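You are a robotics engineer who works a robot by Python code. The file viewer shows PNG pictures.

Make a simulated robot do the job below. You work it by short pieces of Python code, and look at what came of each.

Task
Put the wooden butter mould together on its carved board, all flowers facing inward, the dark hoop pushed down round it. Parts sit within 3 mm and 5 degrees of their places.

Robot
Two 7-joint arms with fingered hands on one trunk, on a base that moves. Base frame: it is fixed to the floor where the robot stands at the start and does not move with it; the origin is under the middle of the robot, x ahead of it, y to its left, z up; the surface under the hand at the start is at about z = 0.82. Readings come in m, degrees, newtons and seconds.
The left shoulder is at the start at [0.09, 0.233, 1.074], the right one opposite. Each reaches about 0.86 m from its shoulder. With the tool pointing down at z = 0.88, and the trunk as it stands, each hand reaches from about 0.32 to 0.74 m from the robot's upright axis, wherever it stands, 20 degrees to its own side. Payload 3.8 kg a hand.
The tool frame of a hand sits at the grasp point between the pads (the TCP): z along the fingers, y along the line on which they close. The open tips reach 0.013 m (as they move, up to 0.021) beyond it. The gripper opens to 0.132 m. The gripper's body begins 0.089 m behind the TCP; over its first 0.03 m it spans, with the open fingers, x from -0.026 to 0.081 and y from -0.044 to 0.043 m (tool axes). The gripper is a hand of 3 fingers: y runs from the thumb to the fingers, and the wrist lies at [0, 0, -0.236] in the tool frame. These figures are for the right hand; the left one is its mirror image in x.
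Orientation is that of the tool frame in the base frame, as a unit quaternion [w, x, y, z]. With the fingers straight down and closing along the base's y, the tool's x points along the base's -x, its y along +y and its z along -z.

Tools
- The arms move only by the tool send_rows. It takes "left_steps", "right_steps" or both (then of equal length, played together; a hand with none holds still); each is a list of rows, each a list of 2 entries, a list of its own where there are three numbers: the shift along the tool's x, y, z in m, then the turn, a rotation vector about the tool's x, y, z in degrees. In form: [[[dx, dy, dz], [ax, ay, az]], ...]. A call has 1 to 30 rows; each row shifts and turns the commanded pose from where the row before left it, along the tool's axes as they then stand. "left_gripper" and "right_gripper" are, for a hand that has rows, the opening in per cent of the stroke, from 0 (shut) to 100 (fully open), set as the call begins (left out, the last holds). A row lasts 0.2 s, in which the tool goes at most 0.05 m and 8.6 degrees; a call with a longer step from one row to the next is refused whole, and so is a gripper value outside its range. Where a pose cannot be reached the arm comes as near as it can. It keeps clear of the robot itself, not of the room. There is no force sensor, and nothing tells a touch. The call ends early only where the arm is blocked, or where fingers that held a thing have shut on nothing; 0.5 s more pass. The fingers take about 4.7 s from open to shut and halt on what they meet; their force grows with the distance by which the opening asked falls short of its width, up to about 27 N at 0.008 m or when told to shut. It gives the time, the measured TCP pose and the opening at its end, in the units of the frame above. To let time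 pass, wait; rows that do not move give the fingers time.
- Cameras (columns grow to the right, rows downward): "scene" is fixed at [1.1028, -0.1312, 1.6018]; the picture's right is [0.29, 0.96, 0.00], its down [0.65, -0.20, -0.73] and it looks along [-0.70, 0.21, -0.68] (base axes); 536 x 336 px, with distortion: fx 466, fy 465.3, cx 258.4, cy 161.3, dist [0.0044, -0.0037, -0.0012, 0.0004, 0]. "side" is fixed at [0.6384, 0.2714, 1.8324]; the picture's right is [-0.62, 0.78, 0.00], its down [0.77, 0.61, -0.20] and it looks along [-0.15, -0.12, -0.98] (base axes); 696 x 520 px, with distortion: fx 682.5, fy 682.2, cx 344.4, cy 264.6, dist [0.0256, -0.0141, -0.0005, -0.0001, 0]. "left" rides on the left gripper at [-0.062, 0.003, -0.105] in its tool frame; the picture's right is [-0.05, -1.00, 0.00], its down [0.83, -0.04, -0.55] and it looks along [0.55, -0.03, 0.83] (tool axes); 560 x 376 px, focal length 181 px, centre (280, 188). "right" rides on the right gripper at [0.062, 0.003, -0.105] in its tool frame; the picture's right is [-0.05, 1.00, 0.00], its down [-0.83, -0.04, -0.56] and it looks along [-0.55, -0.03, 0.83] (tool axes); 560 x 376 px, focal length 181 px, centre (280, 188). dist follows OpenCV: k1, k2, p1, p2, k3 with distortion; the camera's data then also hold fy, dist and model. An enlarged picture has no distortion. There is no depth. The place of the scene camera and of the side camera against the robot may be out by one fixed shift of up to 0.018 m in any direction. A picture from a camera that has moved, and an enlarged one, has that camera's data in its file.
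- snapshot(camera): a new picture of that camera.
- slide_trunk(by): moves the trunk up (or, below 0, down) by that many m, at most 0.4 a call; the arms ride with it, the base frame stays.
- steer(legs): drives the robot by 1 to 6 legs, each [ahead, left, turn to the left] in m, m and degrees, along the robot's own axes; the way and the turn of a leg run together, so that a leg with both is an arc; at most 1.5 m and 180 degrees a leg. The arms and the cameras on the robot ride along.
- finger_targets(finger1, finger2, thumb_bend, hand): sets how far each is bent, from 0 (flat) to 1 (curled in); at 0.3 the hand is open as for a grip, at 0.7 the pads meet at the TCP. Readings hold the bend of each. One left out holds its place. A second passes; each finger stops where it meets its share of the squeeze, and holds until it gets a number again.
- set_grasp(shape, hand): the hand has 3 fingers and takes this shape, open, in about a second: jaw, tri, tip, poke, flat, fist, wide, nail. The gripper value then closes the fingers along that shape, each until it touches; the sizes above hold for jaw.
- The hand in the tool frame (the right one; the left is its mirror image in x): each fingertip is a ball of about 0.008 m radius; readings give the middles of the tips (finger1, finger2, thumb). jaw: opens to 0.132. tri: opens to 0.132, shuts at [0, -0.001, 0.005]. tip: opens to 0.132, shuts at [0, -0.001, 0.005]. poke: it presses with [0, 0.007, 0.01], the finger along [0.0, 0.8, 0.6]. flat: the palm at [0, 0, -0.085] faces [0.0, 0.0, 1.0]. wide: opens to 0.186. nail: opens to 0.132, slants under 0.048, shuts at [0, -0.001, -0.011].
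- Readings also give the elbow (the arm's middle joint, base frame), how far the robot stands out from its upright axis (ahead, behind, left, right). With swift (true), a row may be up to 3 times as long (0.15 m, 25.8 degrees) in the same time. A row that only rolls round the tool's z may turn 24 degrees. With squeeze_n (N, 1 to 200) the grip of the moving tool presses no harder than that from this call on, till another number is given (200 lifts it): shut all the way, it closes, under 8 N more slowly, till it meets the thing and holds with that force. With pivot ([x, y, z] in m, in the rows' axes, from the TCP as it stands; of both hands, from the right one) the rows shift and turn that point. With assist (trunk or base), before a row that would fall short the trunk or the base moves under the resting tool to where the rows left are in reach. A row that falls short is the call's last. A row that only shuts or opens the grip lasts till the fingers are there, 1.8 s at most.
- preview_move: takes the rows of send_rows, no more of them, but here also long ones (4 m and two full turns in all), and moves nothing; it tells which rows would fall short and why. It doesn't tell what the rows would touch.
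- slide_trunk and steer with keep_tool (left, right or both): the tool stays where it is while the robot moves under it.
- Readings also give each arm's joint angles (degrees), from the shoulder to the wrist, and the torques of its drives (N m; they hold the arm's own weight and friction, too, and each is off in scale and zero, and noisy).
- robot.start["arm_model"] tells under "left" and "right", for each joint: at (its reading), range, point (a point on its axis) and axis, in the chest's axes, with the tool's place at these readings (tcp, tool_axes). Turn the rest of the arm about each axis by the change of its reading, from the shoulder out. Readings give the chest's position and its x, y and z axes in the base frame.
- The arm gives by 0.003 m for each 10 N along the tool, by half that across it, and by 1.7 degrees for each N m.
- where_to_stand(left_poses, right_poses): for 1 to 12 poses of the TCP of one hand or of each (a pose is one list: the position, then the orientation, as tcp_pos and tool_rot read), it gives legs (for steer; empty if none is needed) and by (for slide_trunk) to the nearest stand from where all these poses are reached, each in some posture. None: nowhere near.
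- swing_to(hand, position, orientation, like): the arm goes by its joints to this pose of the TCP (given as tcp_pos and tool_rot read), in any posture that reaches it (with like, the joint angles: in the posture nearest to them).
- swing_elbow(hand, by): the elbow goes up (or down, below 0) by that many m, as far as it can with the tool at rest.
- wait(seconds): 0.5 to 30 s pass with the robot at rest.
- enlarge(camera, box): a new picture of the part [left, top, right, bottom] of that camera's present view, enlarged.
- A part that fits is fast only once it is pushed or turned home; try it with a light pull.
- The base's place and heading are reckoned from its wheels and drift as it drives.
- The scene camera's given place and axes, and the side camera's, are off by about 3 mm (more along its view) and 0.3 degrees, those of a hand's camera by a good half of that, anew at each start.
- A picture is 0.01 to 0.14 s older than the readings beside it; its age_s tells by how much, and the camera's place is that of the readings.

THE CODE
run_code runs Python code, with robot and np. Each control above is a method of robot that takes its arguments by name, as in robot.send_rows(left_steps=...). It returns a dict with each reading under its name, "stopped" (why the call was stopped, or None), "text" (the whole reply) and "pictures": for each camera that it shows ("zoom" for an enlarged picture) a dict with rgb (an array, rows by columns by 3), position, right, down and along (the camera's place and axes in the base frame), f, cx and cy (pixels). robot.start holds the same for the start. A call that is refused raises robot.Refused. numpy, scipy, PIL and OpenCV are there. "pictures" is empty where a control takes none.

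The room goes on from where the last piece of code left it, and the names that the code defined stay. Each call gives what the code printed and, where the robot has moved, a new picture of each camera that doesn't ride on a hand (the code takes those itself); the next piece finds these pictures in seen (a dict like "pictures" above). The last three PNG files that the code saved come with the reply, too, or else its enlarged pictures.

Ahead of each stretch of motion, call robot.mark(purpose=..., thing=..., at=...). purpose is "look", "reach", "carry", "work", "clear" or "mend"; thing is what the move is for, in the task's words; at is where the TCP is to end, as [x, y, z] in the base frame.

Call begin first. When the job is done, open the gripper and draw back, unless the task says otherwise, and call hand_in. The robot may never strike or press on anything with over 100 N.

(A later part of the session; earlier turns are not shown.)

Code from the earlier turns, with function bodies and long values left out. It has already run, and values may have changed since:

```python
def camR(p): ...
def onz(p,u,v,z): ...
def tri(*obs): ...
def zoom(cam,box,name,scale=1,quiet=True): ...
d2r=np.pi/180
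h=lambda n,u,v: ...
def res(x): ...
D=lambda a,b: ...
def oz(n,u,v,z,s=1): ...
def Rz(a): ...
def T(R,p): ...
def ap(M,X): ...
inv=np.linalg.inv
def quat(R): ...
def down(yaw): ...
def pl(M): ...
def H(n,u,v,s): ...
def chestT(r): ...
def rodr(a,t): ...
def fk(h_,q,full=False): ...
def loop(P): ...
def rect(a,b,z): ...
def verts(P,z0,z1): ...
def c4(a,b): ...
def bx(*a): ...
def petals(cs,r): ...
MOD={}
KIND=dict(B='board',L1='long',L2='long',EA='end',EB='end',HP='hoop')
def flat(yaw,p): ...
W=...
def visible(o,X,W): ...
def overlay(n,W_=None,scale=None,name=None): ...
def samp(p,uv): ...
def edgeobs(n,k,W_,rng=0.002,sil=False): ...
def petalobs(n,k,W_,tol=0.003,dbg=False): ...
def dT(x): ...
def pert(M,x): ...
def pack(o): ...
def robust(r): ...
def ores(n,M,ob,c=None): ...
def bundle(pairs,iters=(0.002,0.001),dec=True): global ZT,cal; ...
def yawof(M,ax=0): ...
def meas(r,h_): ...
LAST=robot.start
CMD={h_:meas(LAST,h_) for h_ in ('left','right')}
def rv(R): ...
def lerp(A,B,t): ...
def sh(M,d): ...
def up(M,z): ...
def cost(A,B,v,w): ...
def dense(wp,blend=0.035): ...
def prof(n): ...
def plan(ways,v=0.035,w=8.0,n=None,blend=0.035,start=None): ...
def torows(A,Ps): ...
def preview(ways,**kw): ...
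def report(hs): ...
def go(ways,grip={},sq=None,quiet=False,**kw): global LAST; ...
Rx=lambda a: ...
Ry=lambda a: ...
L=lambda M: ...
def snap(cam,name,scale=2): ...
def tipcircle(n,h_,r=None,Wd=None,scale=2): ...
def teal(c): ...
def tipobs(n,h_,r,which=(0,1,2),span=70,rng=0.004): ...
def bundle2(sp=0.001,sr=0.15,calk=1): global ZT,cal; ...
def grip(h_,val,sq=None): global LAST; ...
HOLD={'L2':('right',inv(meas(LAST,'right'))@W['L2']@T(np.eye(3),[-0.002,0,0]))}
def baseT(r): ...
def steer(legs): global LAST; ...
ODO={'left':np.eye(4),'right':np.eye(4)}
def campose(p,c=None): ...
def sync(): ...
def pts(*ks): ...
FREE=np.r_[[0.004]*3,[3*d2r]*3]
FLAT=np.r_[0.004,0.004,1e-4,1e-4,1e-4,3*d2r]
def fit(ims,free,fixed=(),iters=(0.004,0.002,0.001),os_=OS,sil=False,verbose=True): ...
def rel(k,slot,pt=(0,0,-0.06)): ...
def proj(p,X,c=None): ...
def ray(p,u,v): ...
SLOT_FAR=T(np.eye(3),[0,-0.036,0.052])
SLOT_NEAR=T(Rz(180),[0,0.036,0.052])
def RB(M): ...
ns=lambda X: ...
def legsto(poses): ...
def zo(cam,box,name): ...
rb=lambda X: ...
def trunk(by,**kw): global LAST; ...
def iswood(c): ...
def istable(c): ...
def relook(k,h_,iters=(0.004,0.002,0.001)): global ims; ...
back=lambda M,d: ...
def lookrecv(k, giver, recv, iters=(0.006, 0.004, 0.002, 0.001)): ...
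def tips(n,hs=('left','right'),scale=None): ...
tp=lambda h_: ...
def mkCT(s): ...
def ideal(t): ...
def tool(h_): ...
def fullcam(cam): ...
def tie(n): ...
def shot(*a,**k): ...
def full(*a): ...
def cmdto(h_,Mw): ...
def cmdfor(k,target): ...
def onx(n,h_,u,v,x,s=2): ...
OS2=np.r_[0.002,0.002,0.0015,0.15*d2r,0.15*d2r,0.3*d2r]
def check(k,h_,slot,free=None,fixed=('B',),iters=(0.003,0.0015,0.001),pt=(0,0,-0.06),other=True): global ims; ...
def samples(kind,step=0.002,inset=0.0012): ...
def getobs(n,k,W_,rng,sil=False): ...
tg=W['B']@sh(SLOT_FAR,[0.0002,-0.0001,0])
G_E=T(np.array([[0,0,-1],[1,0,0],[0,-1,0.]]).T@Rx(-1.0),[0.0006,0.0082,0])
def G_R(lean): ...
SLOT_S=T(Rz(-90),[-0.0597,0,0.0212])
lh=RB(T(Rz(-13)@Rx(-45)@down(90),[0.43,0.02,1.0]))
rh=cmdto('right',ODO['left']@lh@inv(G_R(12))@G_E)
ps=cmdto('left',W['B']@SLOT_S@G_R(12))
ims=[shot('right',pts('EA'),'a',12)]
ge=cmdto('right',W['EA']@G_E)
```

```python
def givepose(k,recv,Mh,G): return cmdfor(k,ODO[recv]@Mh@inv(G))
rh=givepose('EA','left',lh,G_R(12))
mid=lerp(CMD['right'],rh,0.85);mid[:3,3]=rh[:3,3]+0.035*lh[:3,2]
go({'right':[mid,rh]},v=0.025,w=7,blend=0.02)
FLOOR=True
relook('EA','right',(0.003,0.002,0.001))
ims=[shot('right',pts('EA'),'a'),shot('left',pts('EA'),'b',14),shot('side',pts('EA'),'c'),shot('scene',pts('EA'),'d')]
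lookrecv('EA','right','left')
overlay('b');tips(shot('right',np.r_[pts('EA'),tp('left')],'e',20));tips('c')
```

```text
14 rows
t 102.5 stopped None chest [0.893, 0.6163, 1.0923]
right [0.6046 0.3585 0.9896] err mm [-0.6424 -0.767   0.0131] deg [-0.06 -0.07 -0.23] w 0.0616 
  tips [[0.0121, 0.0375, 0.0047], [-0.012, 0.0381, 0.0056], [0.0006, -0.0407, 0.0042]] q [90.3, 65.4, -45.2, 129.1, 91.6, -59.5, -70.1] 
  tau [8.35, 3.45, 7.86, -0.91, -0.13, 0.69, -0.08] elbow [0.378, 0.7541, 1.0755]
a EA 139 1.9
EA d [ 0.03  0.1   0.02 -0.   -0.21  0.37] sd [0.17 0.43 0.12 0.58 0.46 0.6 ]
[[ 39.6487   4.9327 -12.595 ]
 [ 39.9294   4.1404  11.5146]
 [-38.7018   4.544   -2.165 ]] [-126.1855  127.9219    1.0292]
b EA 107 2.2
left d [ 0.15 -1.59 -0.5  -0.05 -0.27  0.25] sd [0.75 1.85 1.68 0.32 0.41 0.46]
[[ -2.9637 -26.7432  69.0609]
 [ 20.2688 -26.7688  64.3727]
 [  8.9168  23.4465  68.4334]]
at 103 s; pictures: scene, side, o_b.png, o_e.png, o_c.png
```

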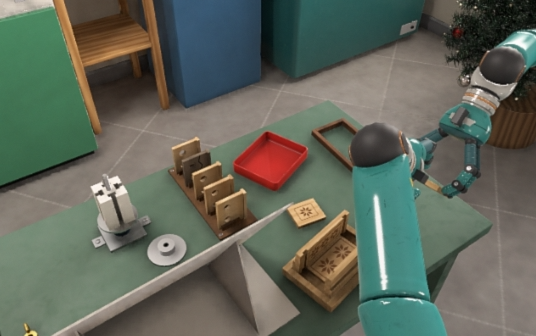

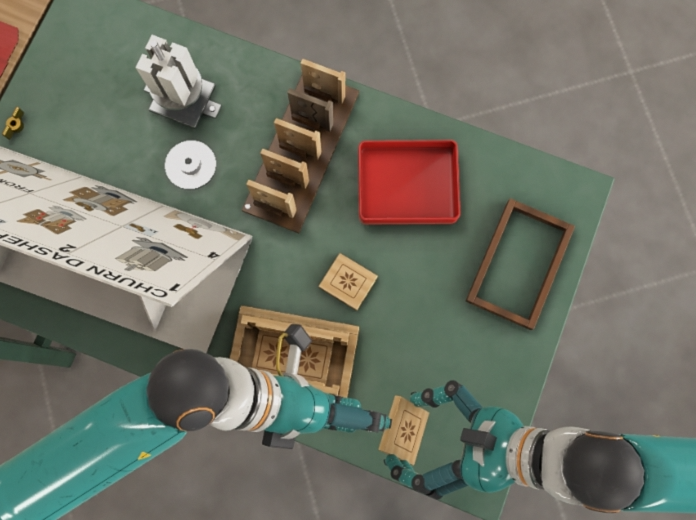

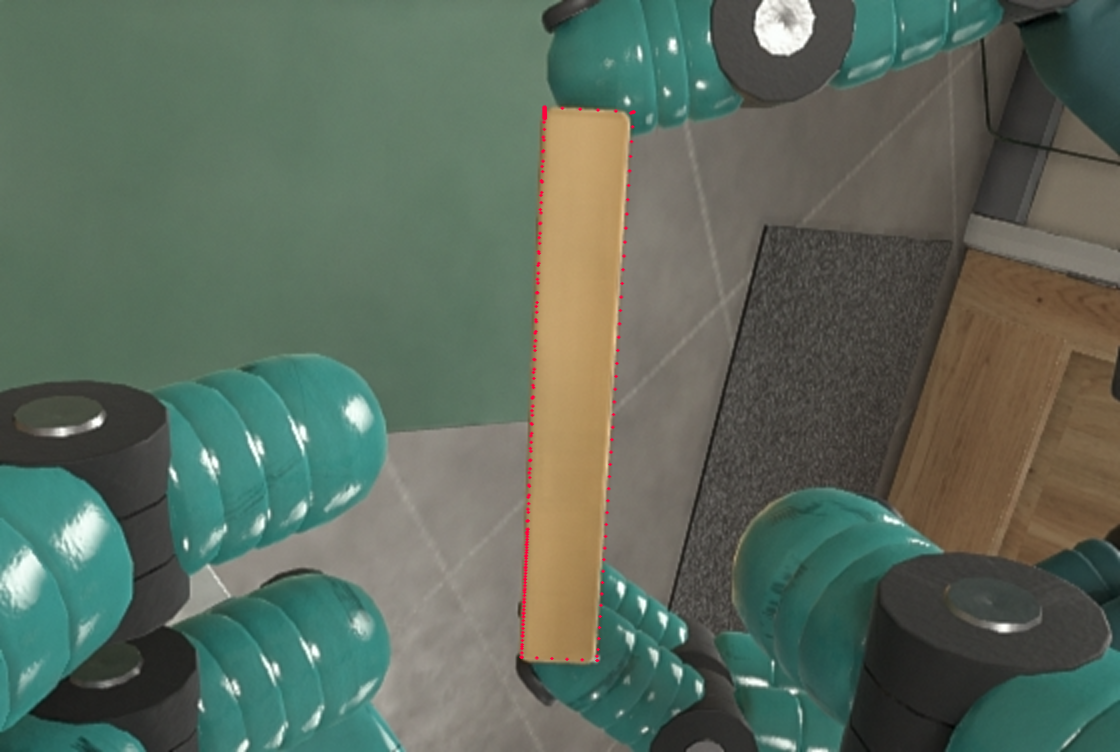

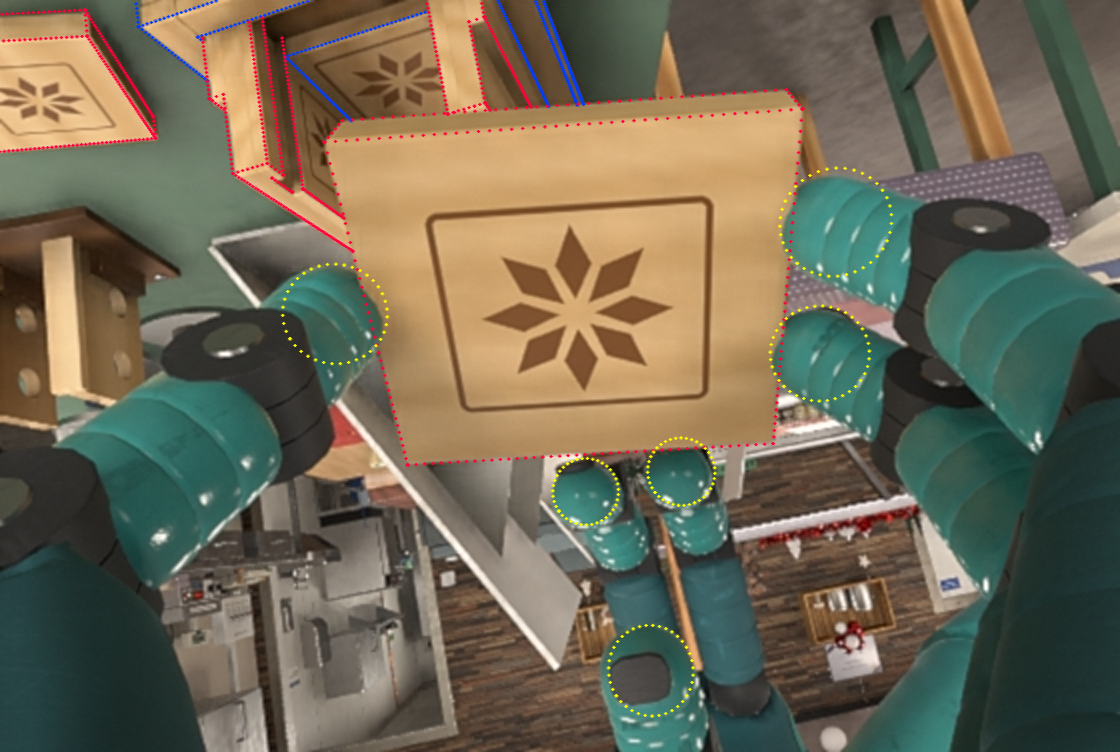

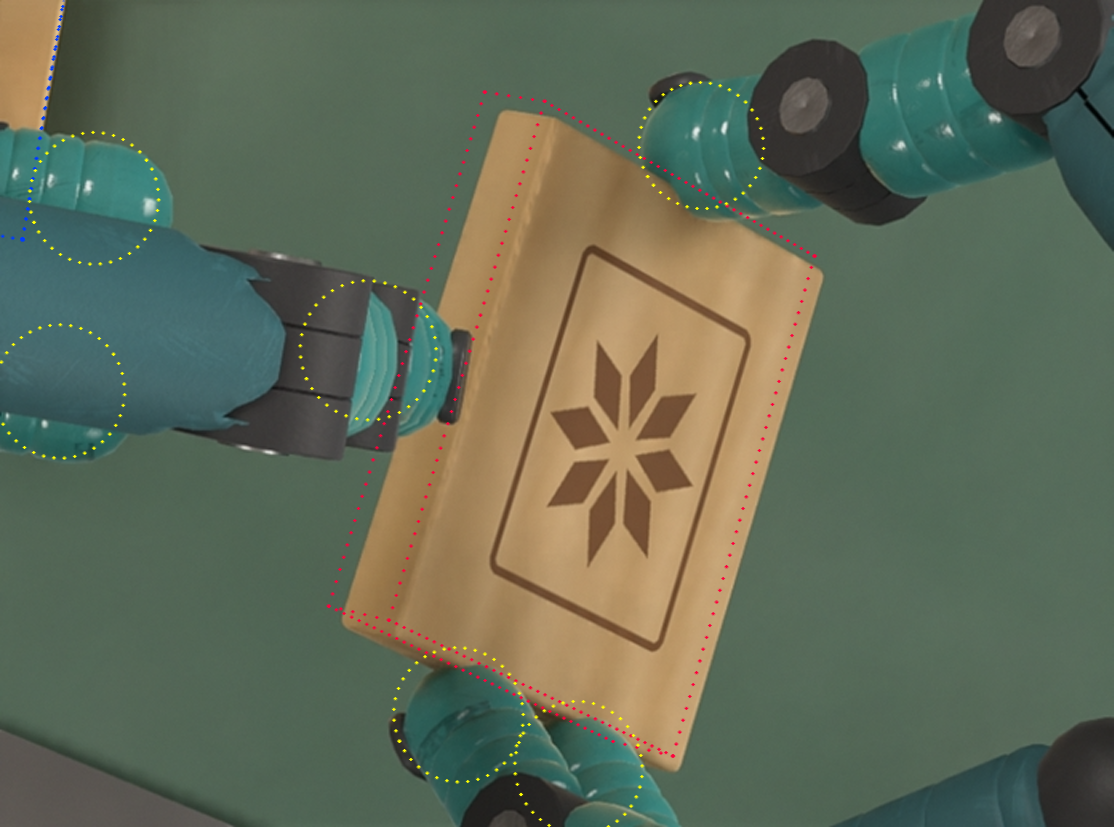

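```python
def G_R(lean): return T(Ry(lean)@np.diag([1,-1,-1.]),[0,0.0003,0.022])
robot.mark(purpose='reach',thing='first end piece of the butter mould',at=L(lh))
go({'left':[cmdto('left',W['EA']@G_R(12))]},grip={'left':18},v=0.015)
lookrecv('EA','right','left',(0.003,0.002,0.001))
tl=ap(inv(W['EA'])@tool('left'),LAST['left_fingertips'])
off=(tl[:2,1].mean()+tl[2,1])/2;print('off',off)
if -0.0007<off<0.0025:
    grip('left',0,15)
    lookrecv('EA','right','left',(0.003,0.002,0.001))
overlay('b');tips(shot('right',np.r_[pts('EA'),tp('left')],'e',20))
```

```text
6 rows
t 104.0 stopped None chest [0.8919, 0.6152, 1.0902]
left [0.6089 0.3378 0.9989] err mm [-1.1646 -0.5231 -2.3105] deg [ 0.04  0.13 -0.18] w 0.0246 
  tips [[-0.0119, 0.0204, 0.005], [0.0121, 0.019, 0.0053], [-0.0003, -0.0217, 0.0046]] q [100.3, 67.5, -56.9, 111.5, -56.2, 63.1, -39.9] 
  tau [12.57, 5.41, 5.93, -0.21, 0.37, -0.6, 0.14] elbow [0.9639, 0.089, 1.1159]
b EA 86 4.1
left d [-0.65  0.9  -0.08  0.09  0.12  0.29] sd [0.28 0.67 0.59 0.41 0.38 0.42]
[[-12.9544 -19.3981  18.796 ]
 [ 10.4326 -17.9297  13.416 ]
 [ -1.6291  22.7334  16.8457]]
off 0.0020347502860702422
t 105.5 stopped None chest [0.8919, 0.6152, 1.0902]
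left [0.6091 0.3375 0.9987] err mm [-0.9646 -0.8231 -2.5105] deg [-0.01 -0.08 -0.01] w 0.0082 
  tips [[-0.0118, 0.0121, 0.0046], [0.0116, 0.0122, 0.0052], [-0.0005, -0.0102, 0.0021]] q [100.3, 67.6, -56.9, 111.5, -56.3, 63.1, -39.9] 
  tau [13.94, 5.01, 6.11, -0.42, 0.49, -0.63, 0.13] elbow [0.9631, 0.0886, 1.113]
b EA 79 4.4
left d [-0.   -0.31 -0.31 -0.13 -0.    0.21] sd [0.27 0.64 0.56 0.41 0.36 0.4 ]
[[-12.9226 -11.5427  19.2548]
 [  9.7992 -11.5322  13.6293]
 [ -1.4509  10.8097  19.2908]]
at 106 s; pictures: scene, side, o_b.png, o_e.png
```

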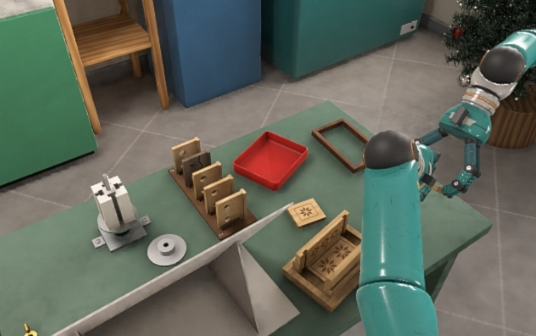

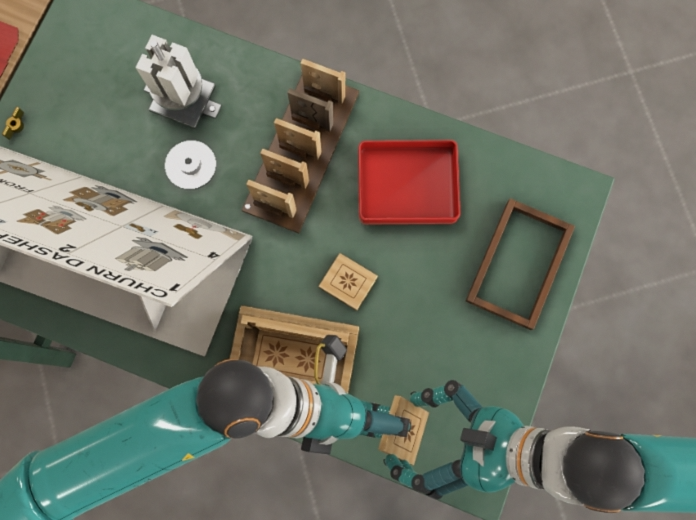

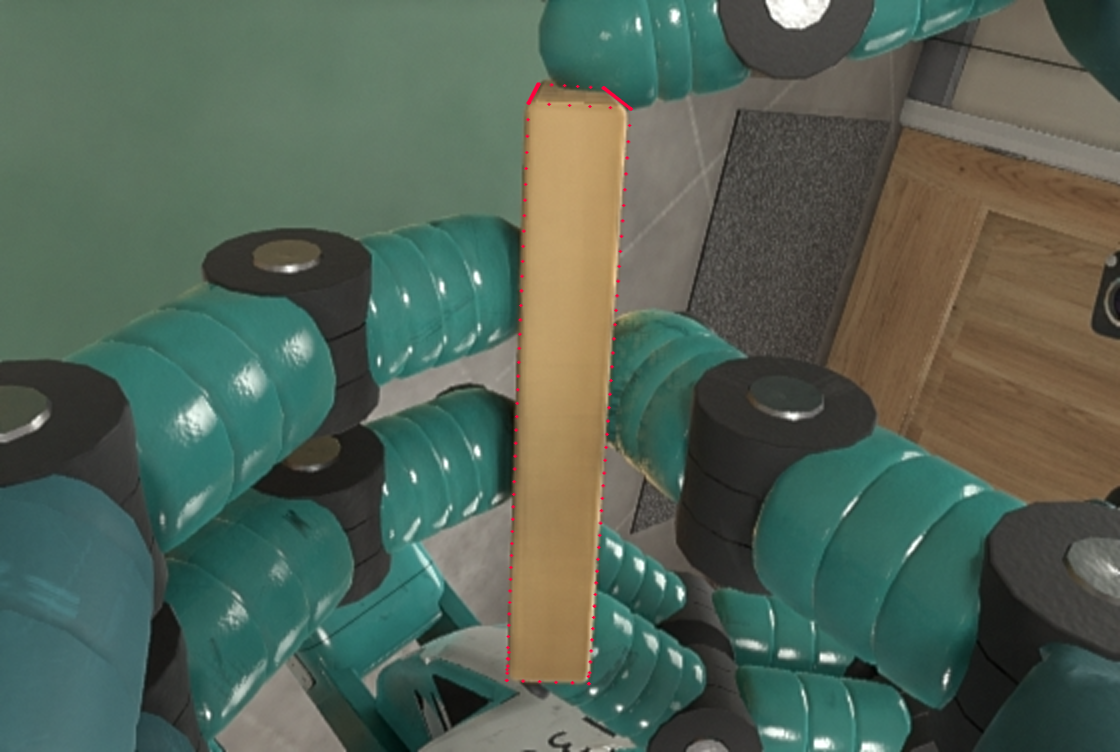

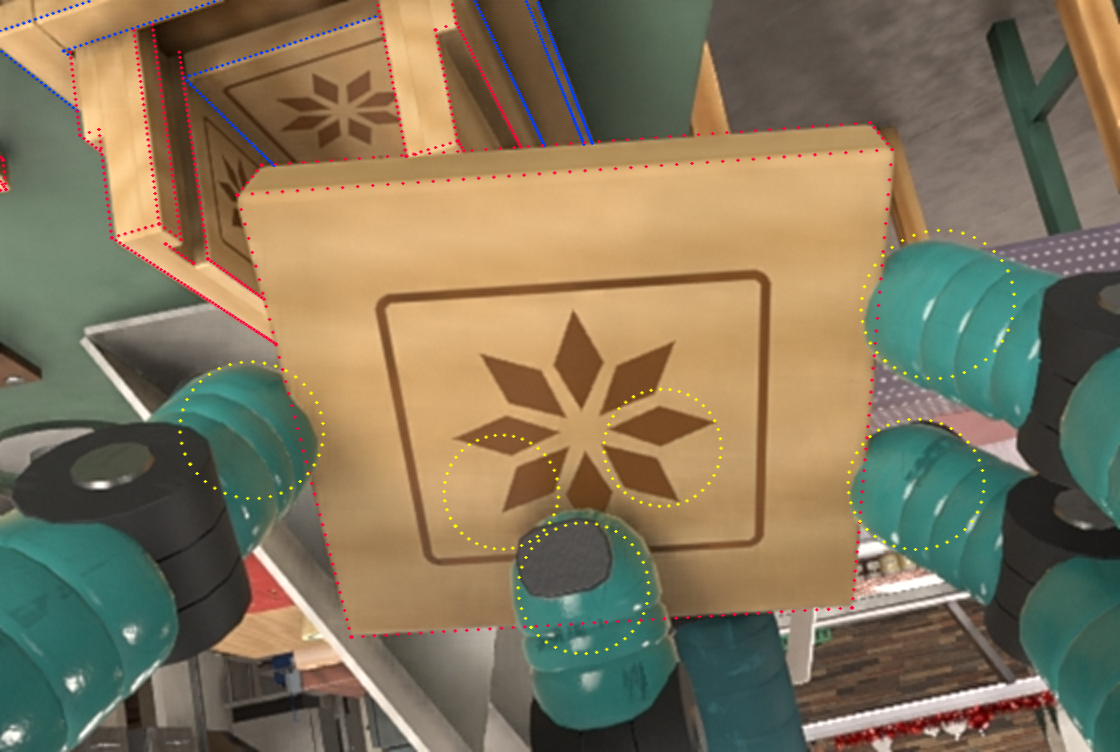

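```python
HOLD['EA']=('left',inv(tool('left'))@W['EA'])
rh2=RB(T(Rz(-13)@Rx(45)@down(90),[0.43,-0.07,1.0]))
ways={'right':[back(CMD['right'],0.06),back(rh2,0.05)]};preview(ways)
robot.mark(purpose='clear',thing='first end piece, now in the left hand',at=L(back(rh2,0.05)))
grip('right',62)
go(ways,blend=0.02)
FLOOR=False
def both(k,iters=(0.006,0.004,0.002,0.001),fixed=('B','L1','L2')):
    global ims
    ims=[shot('right',pts(k),'a',14),shot('left',pts(k),'b',14),shot('side',pts(k),'c'),shot('scene',pts(k),'d'),shot('right',pts('B','L1','L2'),'e'),shot('left',pts('B','L1','L2'),'f')]
    fit(ims,{k:FREE*2},fixed,os_=OS2*2,iters=iters);h_=HOLD[k][0]
    print(ap(inv(W[k])@tool(h_),LAST[h_+'_fingertips'])*1e3,HOLD[k][1])
ims=[shot('side',pts('B','L1','L2'),'c'),shot('scene',pts('B','L1','L2'),'d'),shot('right',pts('B','L1','L2'),'e')]
fit(ims,{'L1':FREE},['B','L2'],os_=OS2*2,iters=(0.003,0.0015,0.001));rel('L1',SLOT_FAR)
both('EA');overlay('a');overlay('b');overlay('c')
```

```text
8 rows: every row is in reach
right fingertips at the last pose, as now bent (base frame): [[0.558, 0.412, 1.059], [0.537, 0.401, 1.059], [0.521, 0.456, 1.004]]
t 106.7 stopped None chest [0.8919, 0.6152, 1.0902]
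right [0.6046 0.3586 0.9895] err mm [-0.6424 -0.667  -0.0869] deg [ 0.22 -0.13 -0.25] w 0.0799 
  tips [[0.0121, 0.048, 0.0052], [-0.0126, 0.0492, 0.0065], [-0.0001, -0.0498, 0.0039]] q [90.6, 65.5, -45.0, 129.2, 91.7, -59.7, -69.8] 
  tau [8.39, 3.02, 7.97, -0.71, -0.09, 0.57, -0.07] elbow [0.378, 0.7541, 1.0755]
13 rows
t 109.8 stopped None chest [0.8923, 0.6151, 1.0925]
right [0.533  0.4334 1.0356] err mm [-0.601  -0.7274  0.2447] deg [ 0.09 -0.28 -0.39] w 0.08 
  tips [[0.0122, 0.0488, 0.0054], [-0.0126, 0.0492, 0.0065], [-0.0001, -0.0498, 0.0039]] q [89.3, 88.3, -41.0, 127.5, 117.5, -57.0, -14.2] 
  tau [6.67, 3.57, 7.33, -1.7, 0.09, 0.48, -0.09] elbow [0.3978, 0.8658, 1.1384]
c L1 6 0.3; c B 187 11.5; c L2 269 1.5; d L1 140 1.9; d B 221 6.3; d L2 318 3.2; e L1 20 0.2; e B 135 2.2; e L2 225 5.4
L1 d [ 0.17  0.04  0.09  0.33  0.21 -0.05] sd [1.39 1.51 2.72 1.66 1.14 0.78]
right d [ 0.03  1.99  1.16 -0.06 -0.01 -0.02] sd [1.36 1.17 1.22 0.23 0.23 0.22]
L1 vs place (board axes): origin [ 0.05 -0.11  1.06] foot [ 0.37 -0.09  1.06] rot [ 0.02 -0.31 -0.15]
a EA 121 5.5; a B 105 2.1; a L1 20 0.2; a L2 181 3.1; b EA 47 2.9; c EA 148 5.1; d EA 72 3.5; e EA 82 4.6; e B 138 2.1; e L1 20 0.3; e L2 214 5.3; f B 37 2.5; f L1 204 2.6
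EA d [ 0.97  1.93  2.06  1.37  0.97 -0.21] sd [0.1  0.12 0.34 0.29 0.3  0.31]
left d [ 1.08  2.96 -0.   -0.09  0.29 -0.89] sd [0.25 0.59 0.74 0.21 0.18 0.19]
right d [ 0.96 -1.24  1.77  0.41  0.15 -0.12] sd [0.23 0.43 0.58 0.09 0.11 0.08]
[[-12.8122 -11.8813  17.3735]
 [  9.9499 -12.1163  11.9177]
 [ -1.258   10.4221  16.8357]] [[ 0.9781 -0.0051 -0.2082  0.0043]
 [ 0.0008 -0.9996  0.0282 -0.0003]
 [-0.2083 -0.0278 -0.9777  0.0186]
 [ 0.      0.      0.      1.    ]]
at 110 s; pictures: scene, side, o_a.png, o_b.png, o_c.png
```

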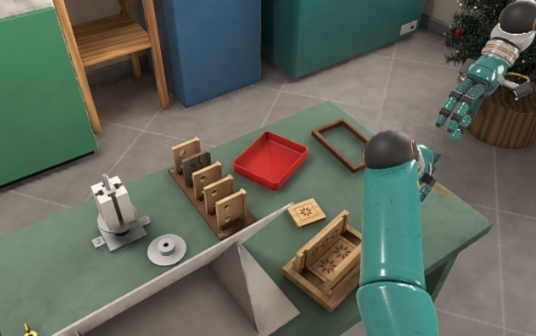

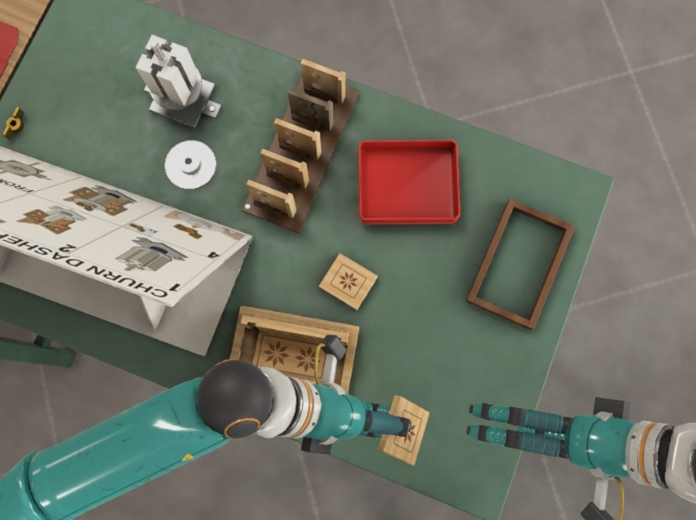

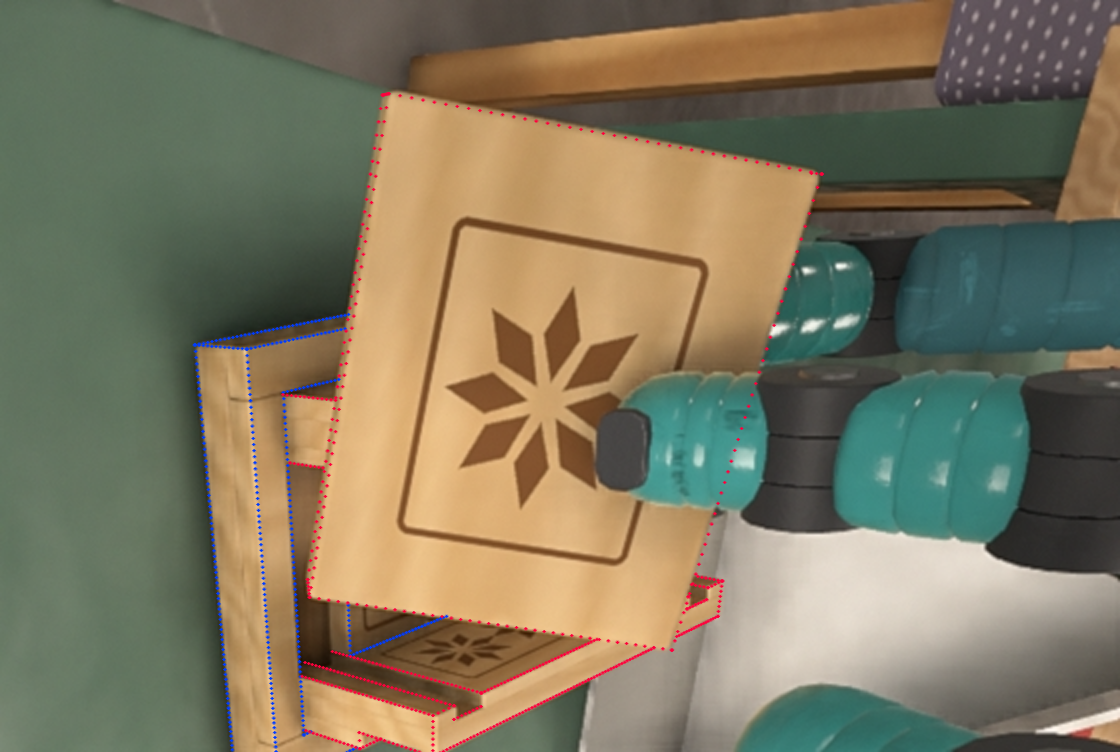

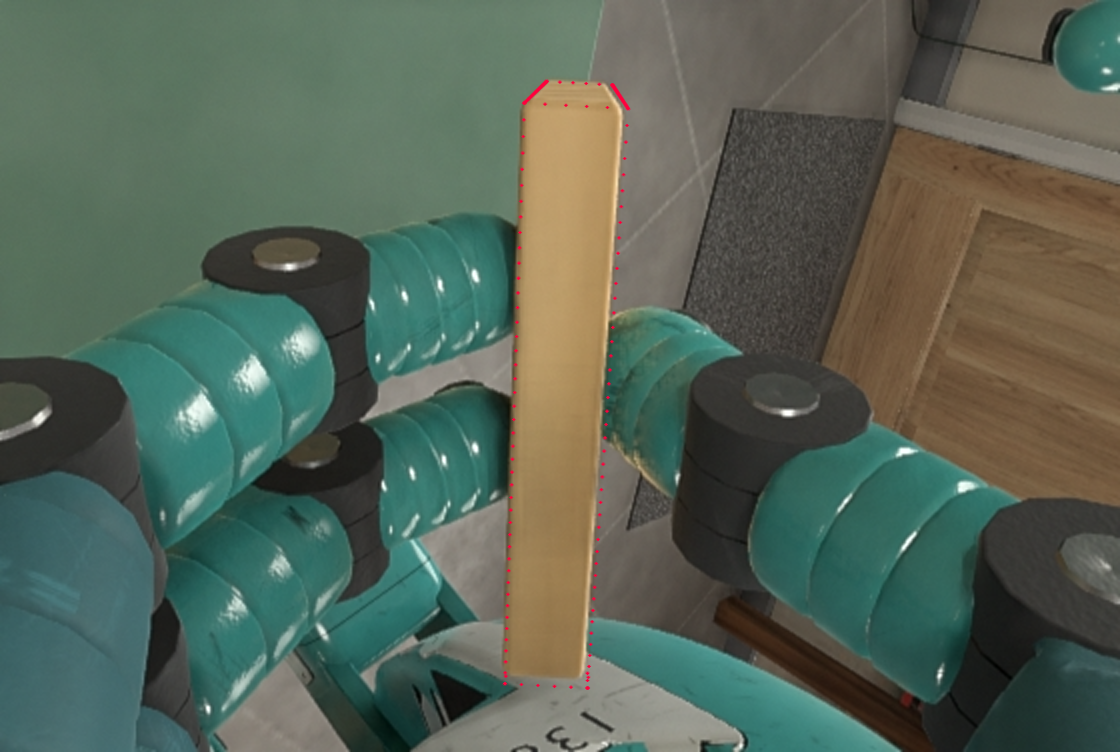

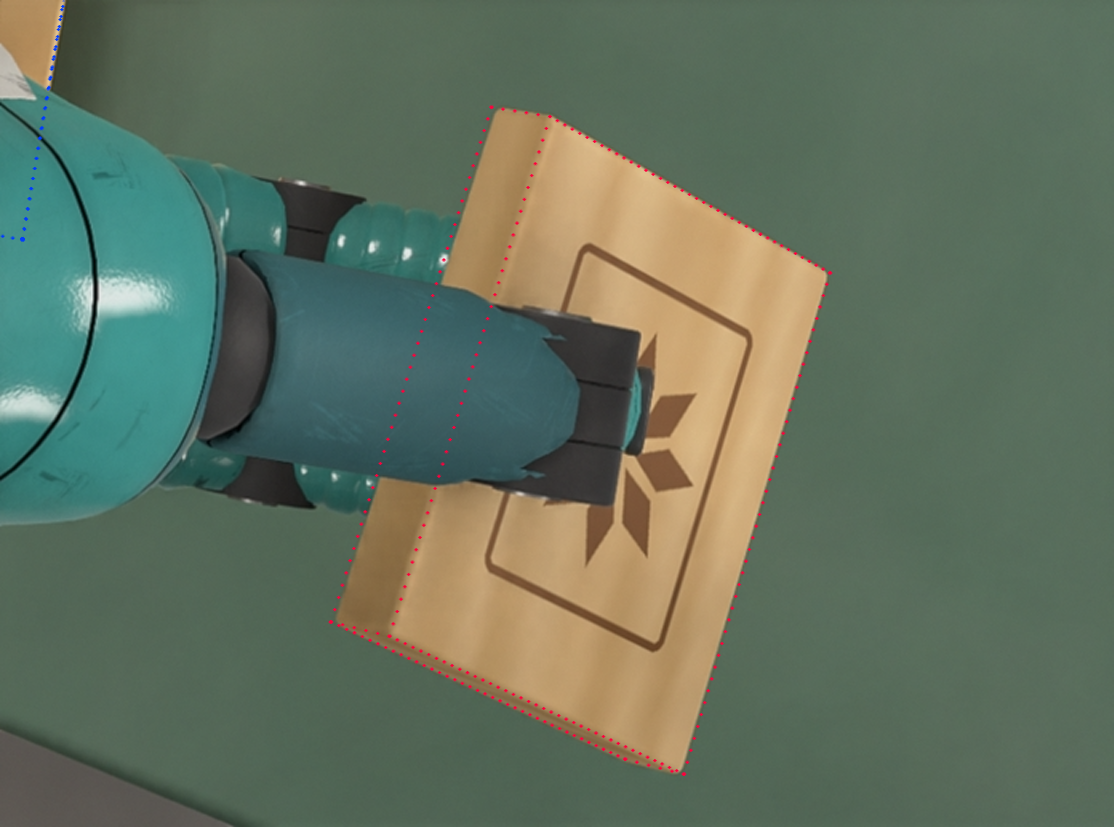

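```python
SC=np.array([0.6764,0.0705,1.086]);SF=np.array([0.5335,0.0205,0.822]);SD=np.array([0.322,-0.947,0])
STAND=np.r_[[SC+SD*t for t in np.linspace(0,.38,40)],[SC+(SF-SC)*t for t in np.linspace(0,1,30)]]
def clear(h_,Ps):
    out=[]
    for M in Ps:
        X=ap(ODO[h_]@M,[[0,0,z] for z in np.linspace(-.04,-.236,10)]+[[(-.07 if h_=='left' else .07),0,-.12]])
        d=np.linalg.norm(X[:,None]-STAND,axis=2).min(1);out.append([d[:-1].min(),d[-1]])
    return np.array(out).min(0)
tg=W['B']@SLOT_S
c=cmdfor('EA',up(tg,0.068));ways={'left':[up(c,0.03),c]}
print(clear('left',plan({'left':ways['left']+[cmdfor('EA',tg)]})['left']))
preview({'left':ways['left']+[cmdfor('EA',tg)]})
robot.mark(purpose='carry',thing='first end piece of the butter mould',at=L(cmdfor('EA',tg)))
go(ways,v=0.028,blend=0.03);sync()
def check2(k,slot,free,fixed,iters=(0.003,0.002,0.001),pt=(0,0,-0.03)):
    global ims
    X=pts('B','L1','L2');Y=np.r_[pts(k),ap(W['B']@slot,samples(KIND[k],0.01,0)[0])]
    ims=[shot('scene',np.r_[X,Y],'a',4),shot('side',X,'b',4),shot('left',Y,'c',18),shot('left',X,'d'),shot('right',Y,'e',18),shot('right',X,'f')]
    fit(ims,free,fixed,iters=iters,os_=OS2*2);rel(k,slot,pt);rel('L1',SLOT_FAR);rel('L2',SLOT_NEAR)
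SIT=np.r_[.001,.001,.0005,1*d2r,.1*d2r,.5*d2r]
W['L1']=W['B']@sh(SLOT_FAR,[0.0001,0,0]);W['L2']=W['B']@sh(SLOT_NEAR,[0.0006,0,0])
check2('EA',SLOT_S,{'EA':FREE,'L1':SIT,'L2':SIT},['B'])
overlay('a');overlay('c');overlay('e')
```

```text
[0.0804 0.0599]
8 rows: every row is in reach
left fingertips at the last pose, as now bent (base frame): [[0.647, 0.107, 0.878], [0.668, 0.119, 0.873], [0.647, 0.132, 0.877]]
11 rows
t 112.3 stopped None chest [0.8926, 0.6151, 1.0927]
left [0.652  0.1241 0.948 ] err mm [-1.4399  0.3956 -1.7017] deg [0.08 0.21 0.01] w 0.0081 
  tips [[-0.0118, 0.0121, 0.0046], [0.0116, 0.0122, 0.0052], [-0.0005, -0.0102, 0.0021]] q [109.5, 73.2, -69.7, 106.3, -88.6, 86.0, -43.9] 
  tau [13.1, 5.04, 5.83, -0.72, -0.23, -0.21, 0.15] elbow [0.986, 0.0916, 1.1549]
a EA 95 3.7; a L1 122 2.8; a L2 145 2.6; a B 179 14.0; b EA 40 2.8; b L1 176 0.8; b L2 261 1.5; b B 245 9.1; c EA 96 3.6; c L1 64 1.1; c L2 124 1.5; c B 100 2.5; d EA 92 3.5; d L1 151 3.9; d L2 203 1.4; d B 150 2.1; e EA 89 8.1; e L1 235 1.7; e L2 274 4.6; e B 136 5.0; f EA 59 3.7; f L1 246 1.8; f L2 297 4.1; f B 277 7.2
EA d [ 1.19 -0.75 -0.74  1.03  0.44  0.37] sd [0.17 0.25 0.23 0.42 0.3  0.34]
L1 d [ 0.4  -0.66  0.61 -0.06 -0.02  0.03] sd [0.11 0.2  0.22 0.23 0.09 0.12]
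L2 d [ 0.02  0.13  0.25  0.2   0.01 -0.1 ] sd [0.1  0.19 0.16 0.19 0.09 0.11]
left d [ 1.12 -0.87  0.43  0.2   0.21  0.02] sd [0.24 0.26 0.39 0.15 0.12 0.08]
right d [-0.47 -0.46 -0.29 -0.01 -0.19  0.07] sd [0.58 0.64 0.92 0.13 0.11 0.09]
EA vs place (board axes): origin [-1.23 -0.69 67.26] foot [-0.65 -0.74 67.27] rot [-0.1  -1.11  0.37]
L1 vs place (board axes): origin [-0.67 -0.03  0.61] foot [-0.73 -0.02  0.61] rot [0.01 0.06 0.03]
L2 vs place (board axes): origin [ 0.71 -0.08  0.25] foot [ 0.9  -0.18  0.25] rot [-0.09 -0.18 -0.1 ]
at 112 s; pictures: scene, side, o_a.png, o_c.png, o_e.png
```

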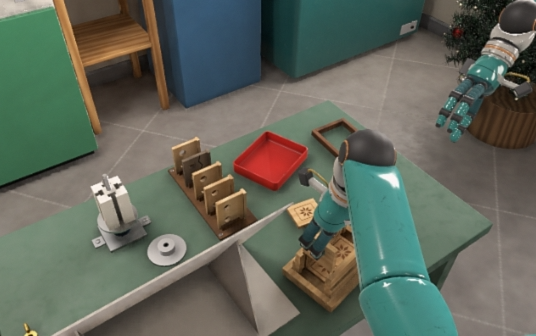

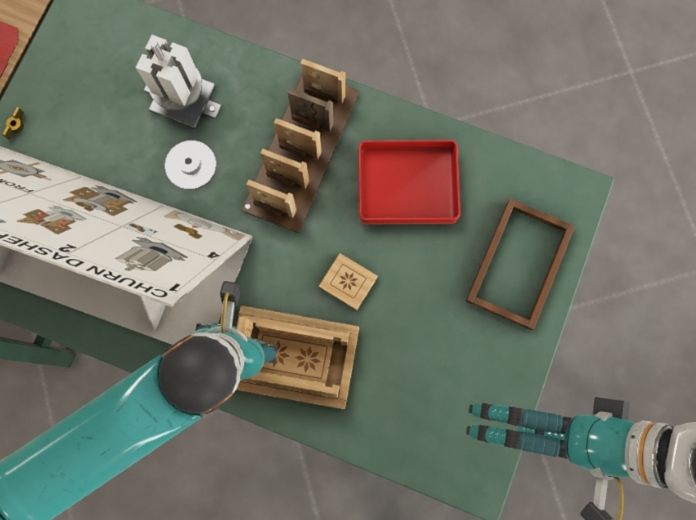

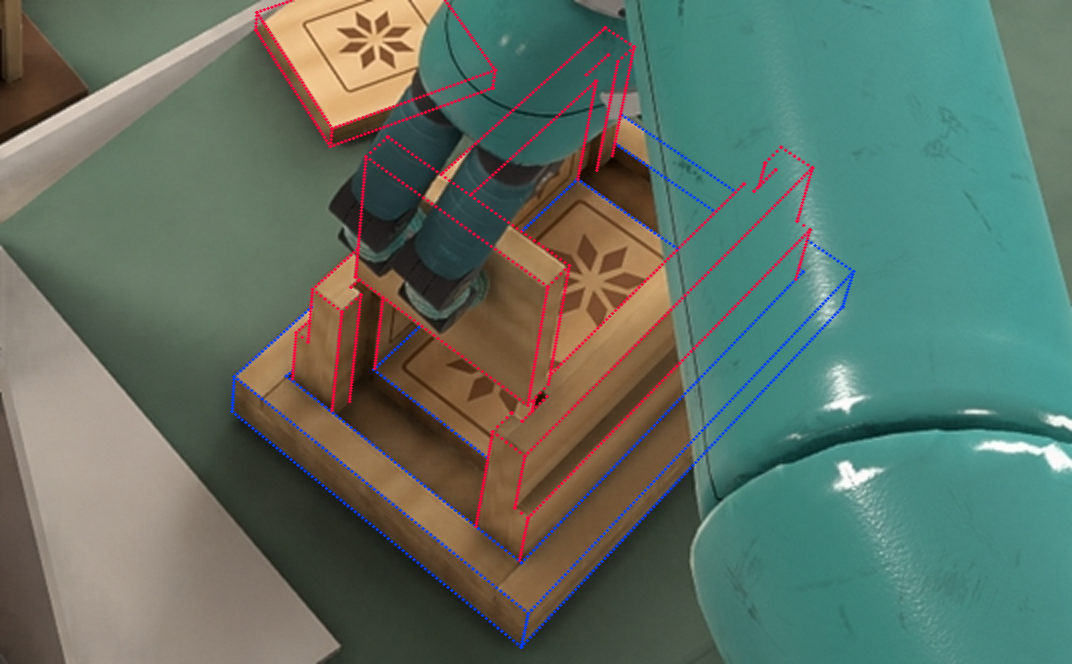

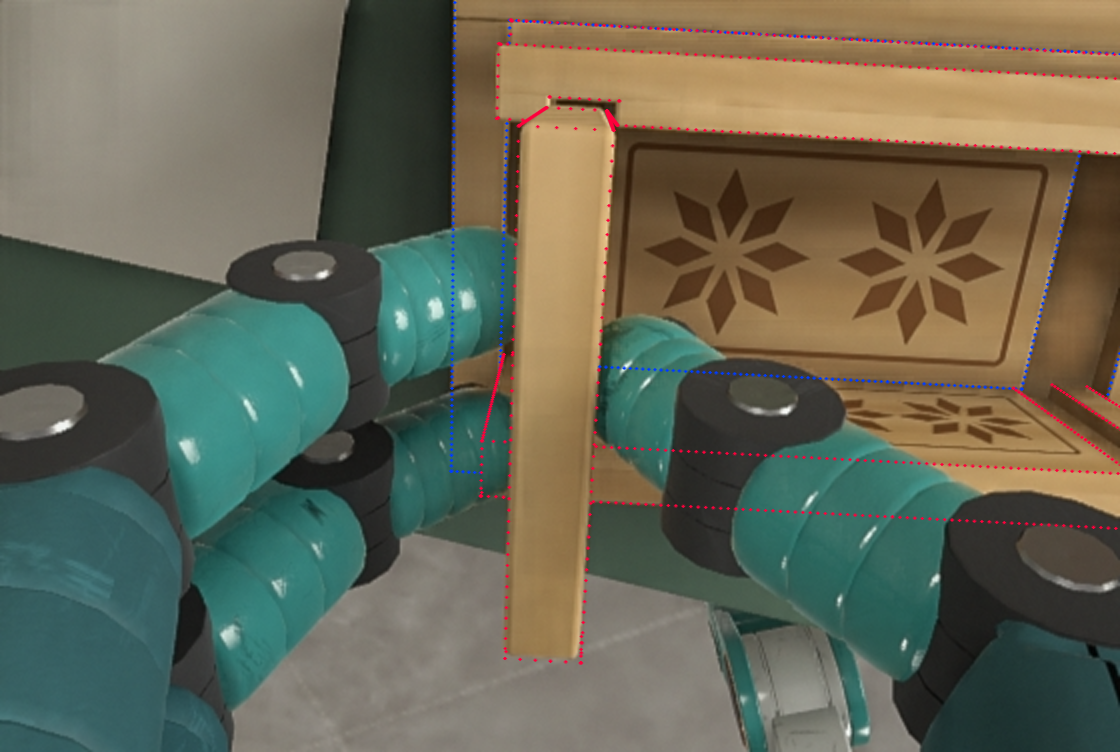

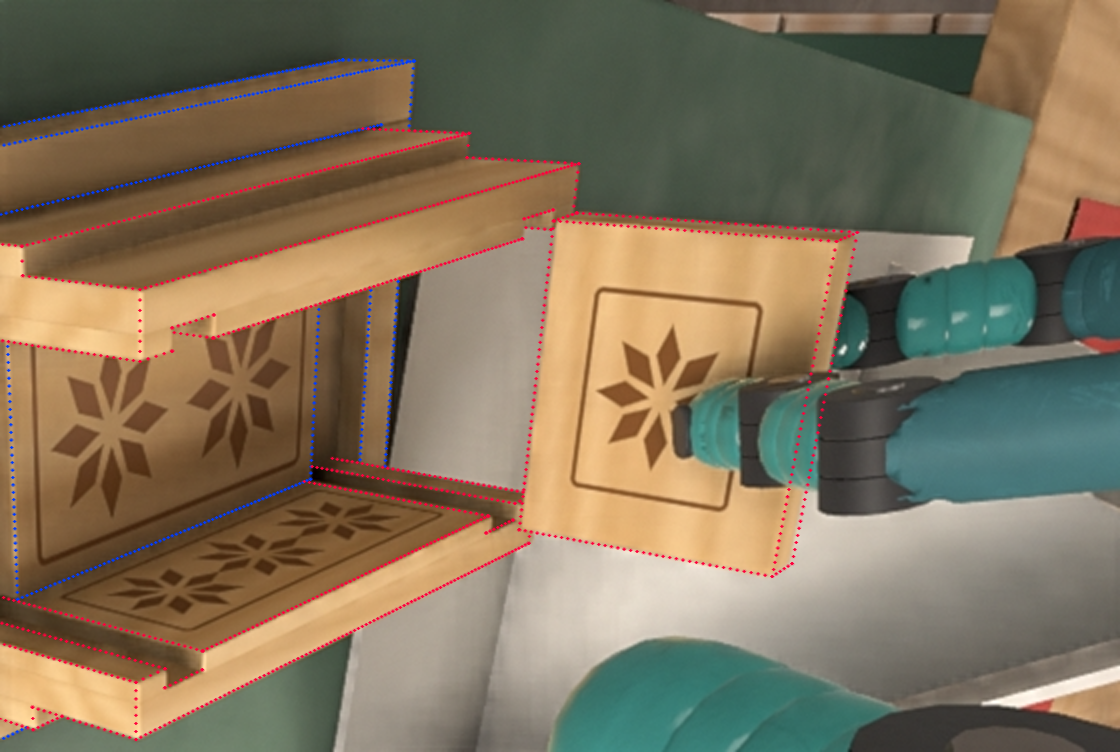

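```python
SLOT_S=T(Rz(-90),[-0.060,0,0.0212]);SLOT_N=T(Rz(90),[0.060,0,0.0212])
tg=W['B']@T(Rz(-90.8),[-0.0602,0,0.0212])
go({'left':[cmdfor('EA',up(tg,0.063)),cmdfor('EA',up(tg,0.055))]},v=0.0035,blend=0.001);sync()
check2('EA',SLOT_S,{'EA':FREE,'L1':SIT,'L2':SIT},['B'],iters=(0.005,0.002,0.001))
overlay('a');overlay('c');overlay('e')
```

```text
6 rows
t 113.6 stopped None chest [0.8926, 0.6151, 1.0927]
left [0.6512 0.124  0.9353] err mm [-1.1915 -0.4141 -2.1272] deg [ 0.02 -0.13  0.27] w 0.0081 
  tips [[-0.0118, 0.0121, 0.0046], [0.0116, 0.0122, 0.0052], [-0.0005, -0.0102, 0.0021]] q [108.7, 72.3, -70.5, 106.7, -90.5, 85.6, -43.7] 
  tau [13.2, 4.58, 5.78, -0.6, -0.29, -0.15, 0.14] elbow [0.9807, 0.0919, 1.1482]
a EA 78 8.0; a L1 128 1.9; a L2 137 3.3; a B 168 4.4; b EA 24 2.4; b L1 173 0.8; b L2 271 2.1; b B 227 9.1; c EA 94 1.1; c L1 52 2.5; c L2 116 1.3; c B 88 3.2; d EA 94 1.3; d L1 159 3.7; d L2 211 1.2; d B 153 2.0; e EA 68 22.0; e L1 241 2.1; e L2 244 5.0; e B 147 6.1; f EA 75 20.9; f L1 256 1.8; f L2 262 3.6; f B 266 7.6
EA d [-0.3   0.43 -0.54  0.22  1.87 -0.  ] sd [0.17 0.21 0.22 0.33 0.31 0.29]
L1 d [ 0.01  0.    0.03 -0.03 -0.01  0.01] sd [0.1  0.18 0.21 0.21 0.09 0.12]
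L2 d [-0.06 -0.02 -0.01  0.04  0.   -0.08] sd [0.1  0.19 0.16 0.19 0.09 0.11]
left d [-0.43 -0.14 -0.61  0.01 -0.25  0.35] sd [0.27 0.24 0.37 0.15 0.15 0.09]
right d [-0.23 -0.4  -0.35  0.02 -0.05  0.01] sd [0.61 0.65 0.92 0.13 0.12 0.09]
EA vs place (board axes): origin [ 0.32  0.06 54.46] foot [ 0.89  0.86 54.47] rot [ 1.54 -1.07 -0.8 ]
L1 vs place (board axes): origin [-0.68 -0.05  0.64] foot [-0.77 -0.03  0.64] rot [0.02 0.09 0.04]
L2 vs place (board axes): origin [ 0.72 -0.02  0.25] foot [ 0.95 -0.13  0.25] rot [-0.1  -0.22 -0.18]
at 114 s; pictures: scene, side, o_a.png, o_c.png, o_e.png
```

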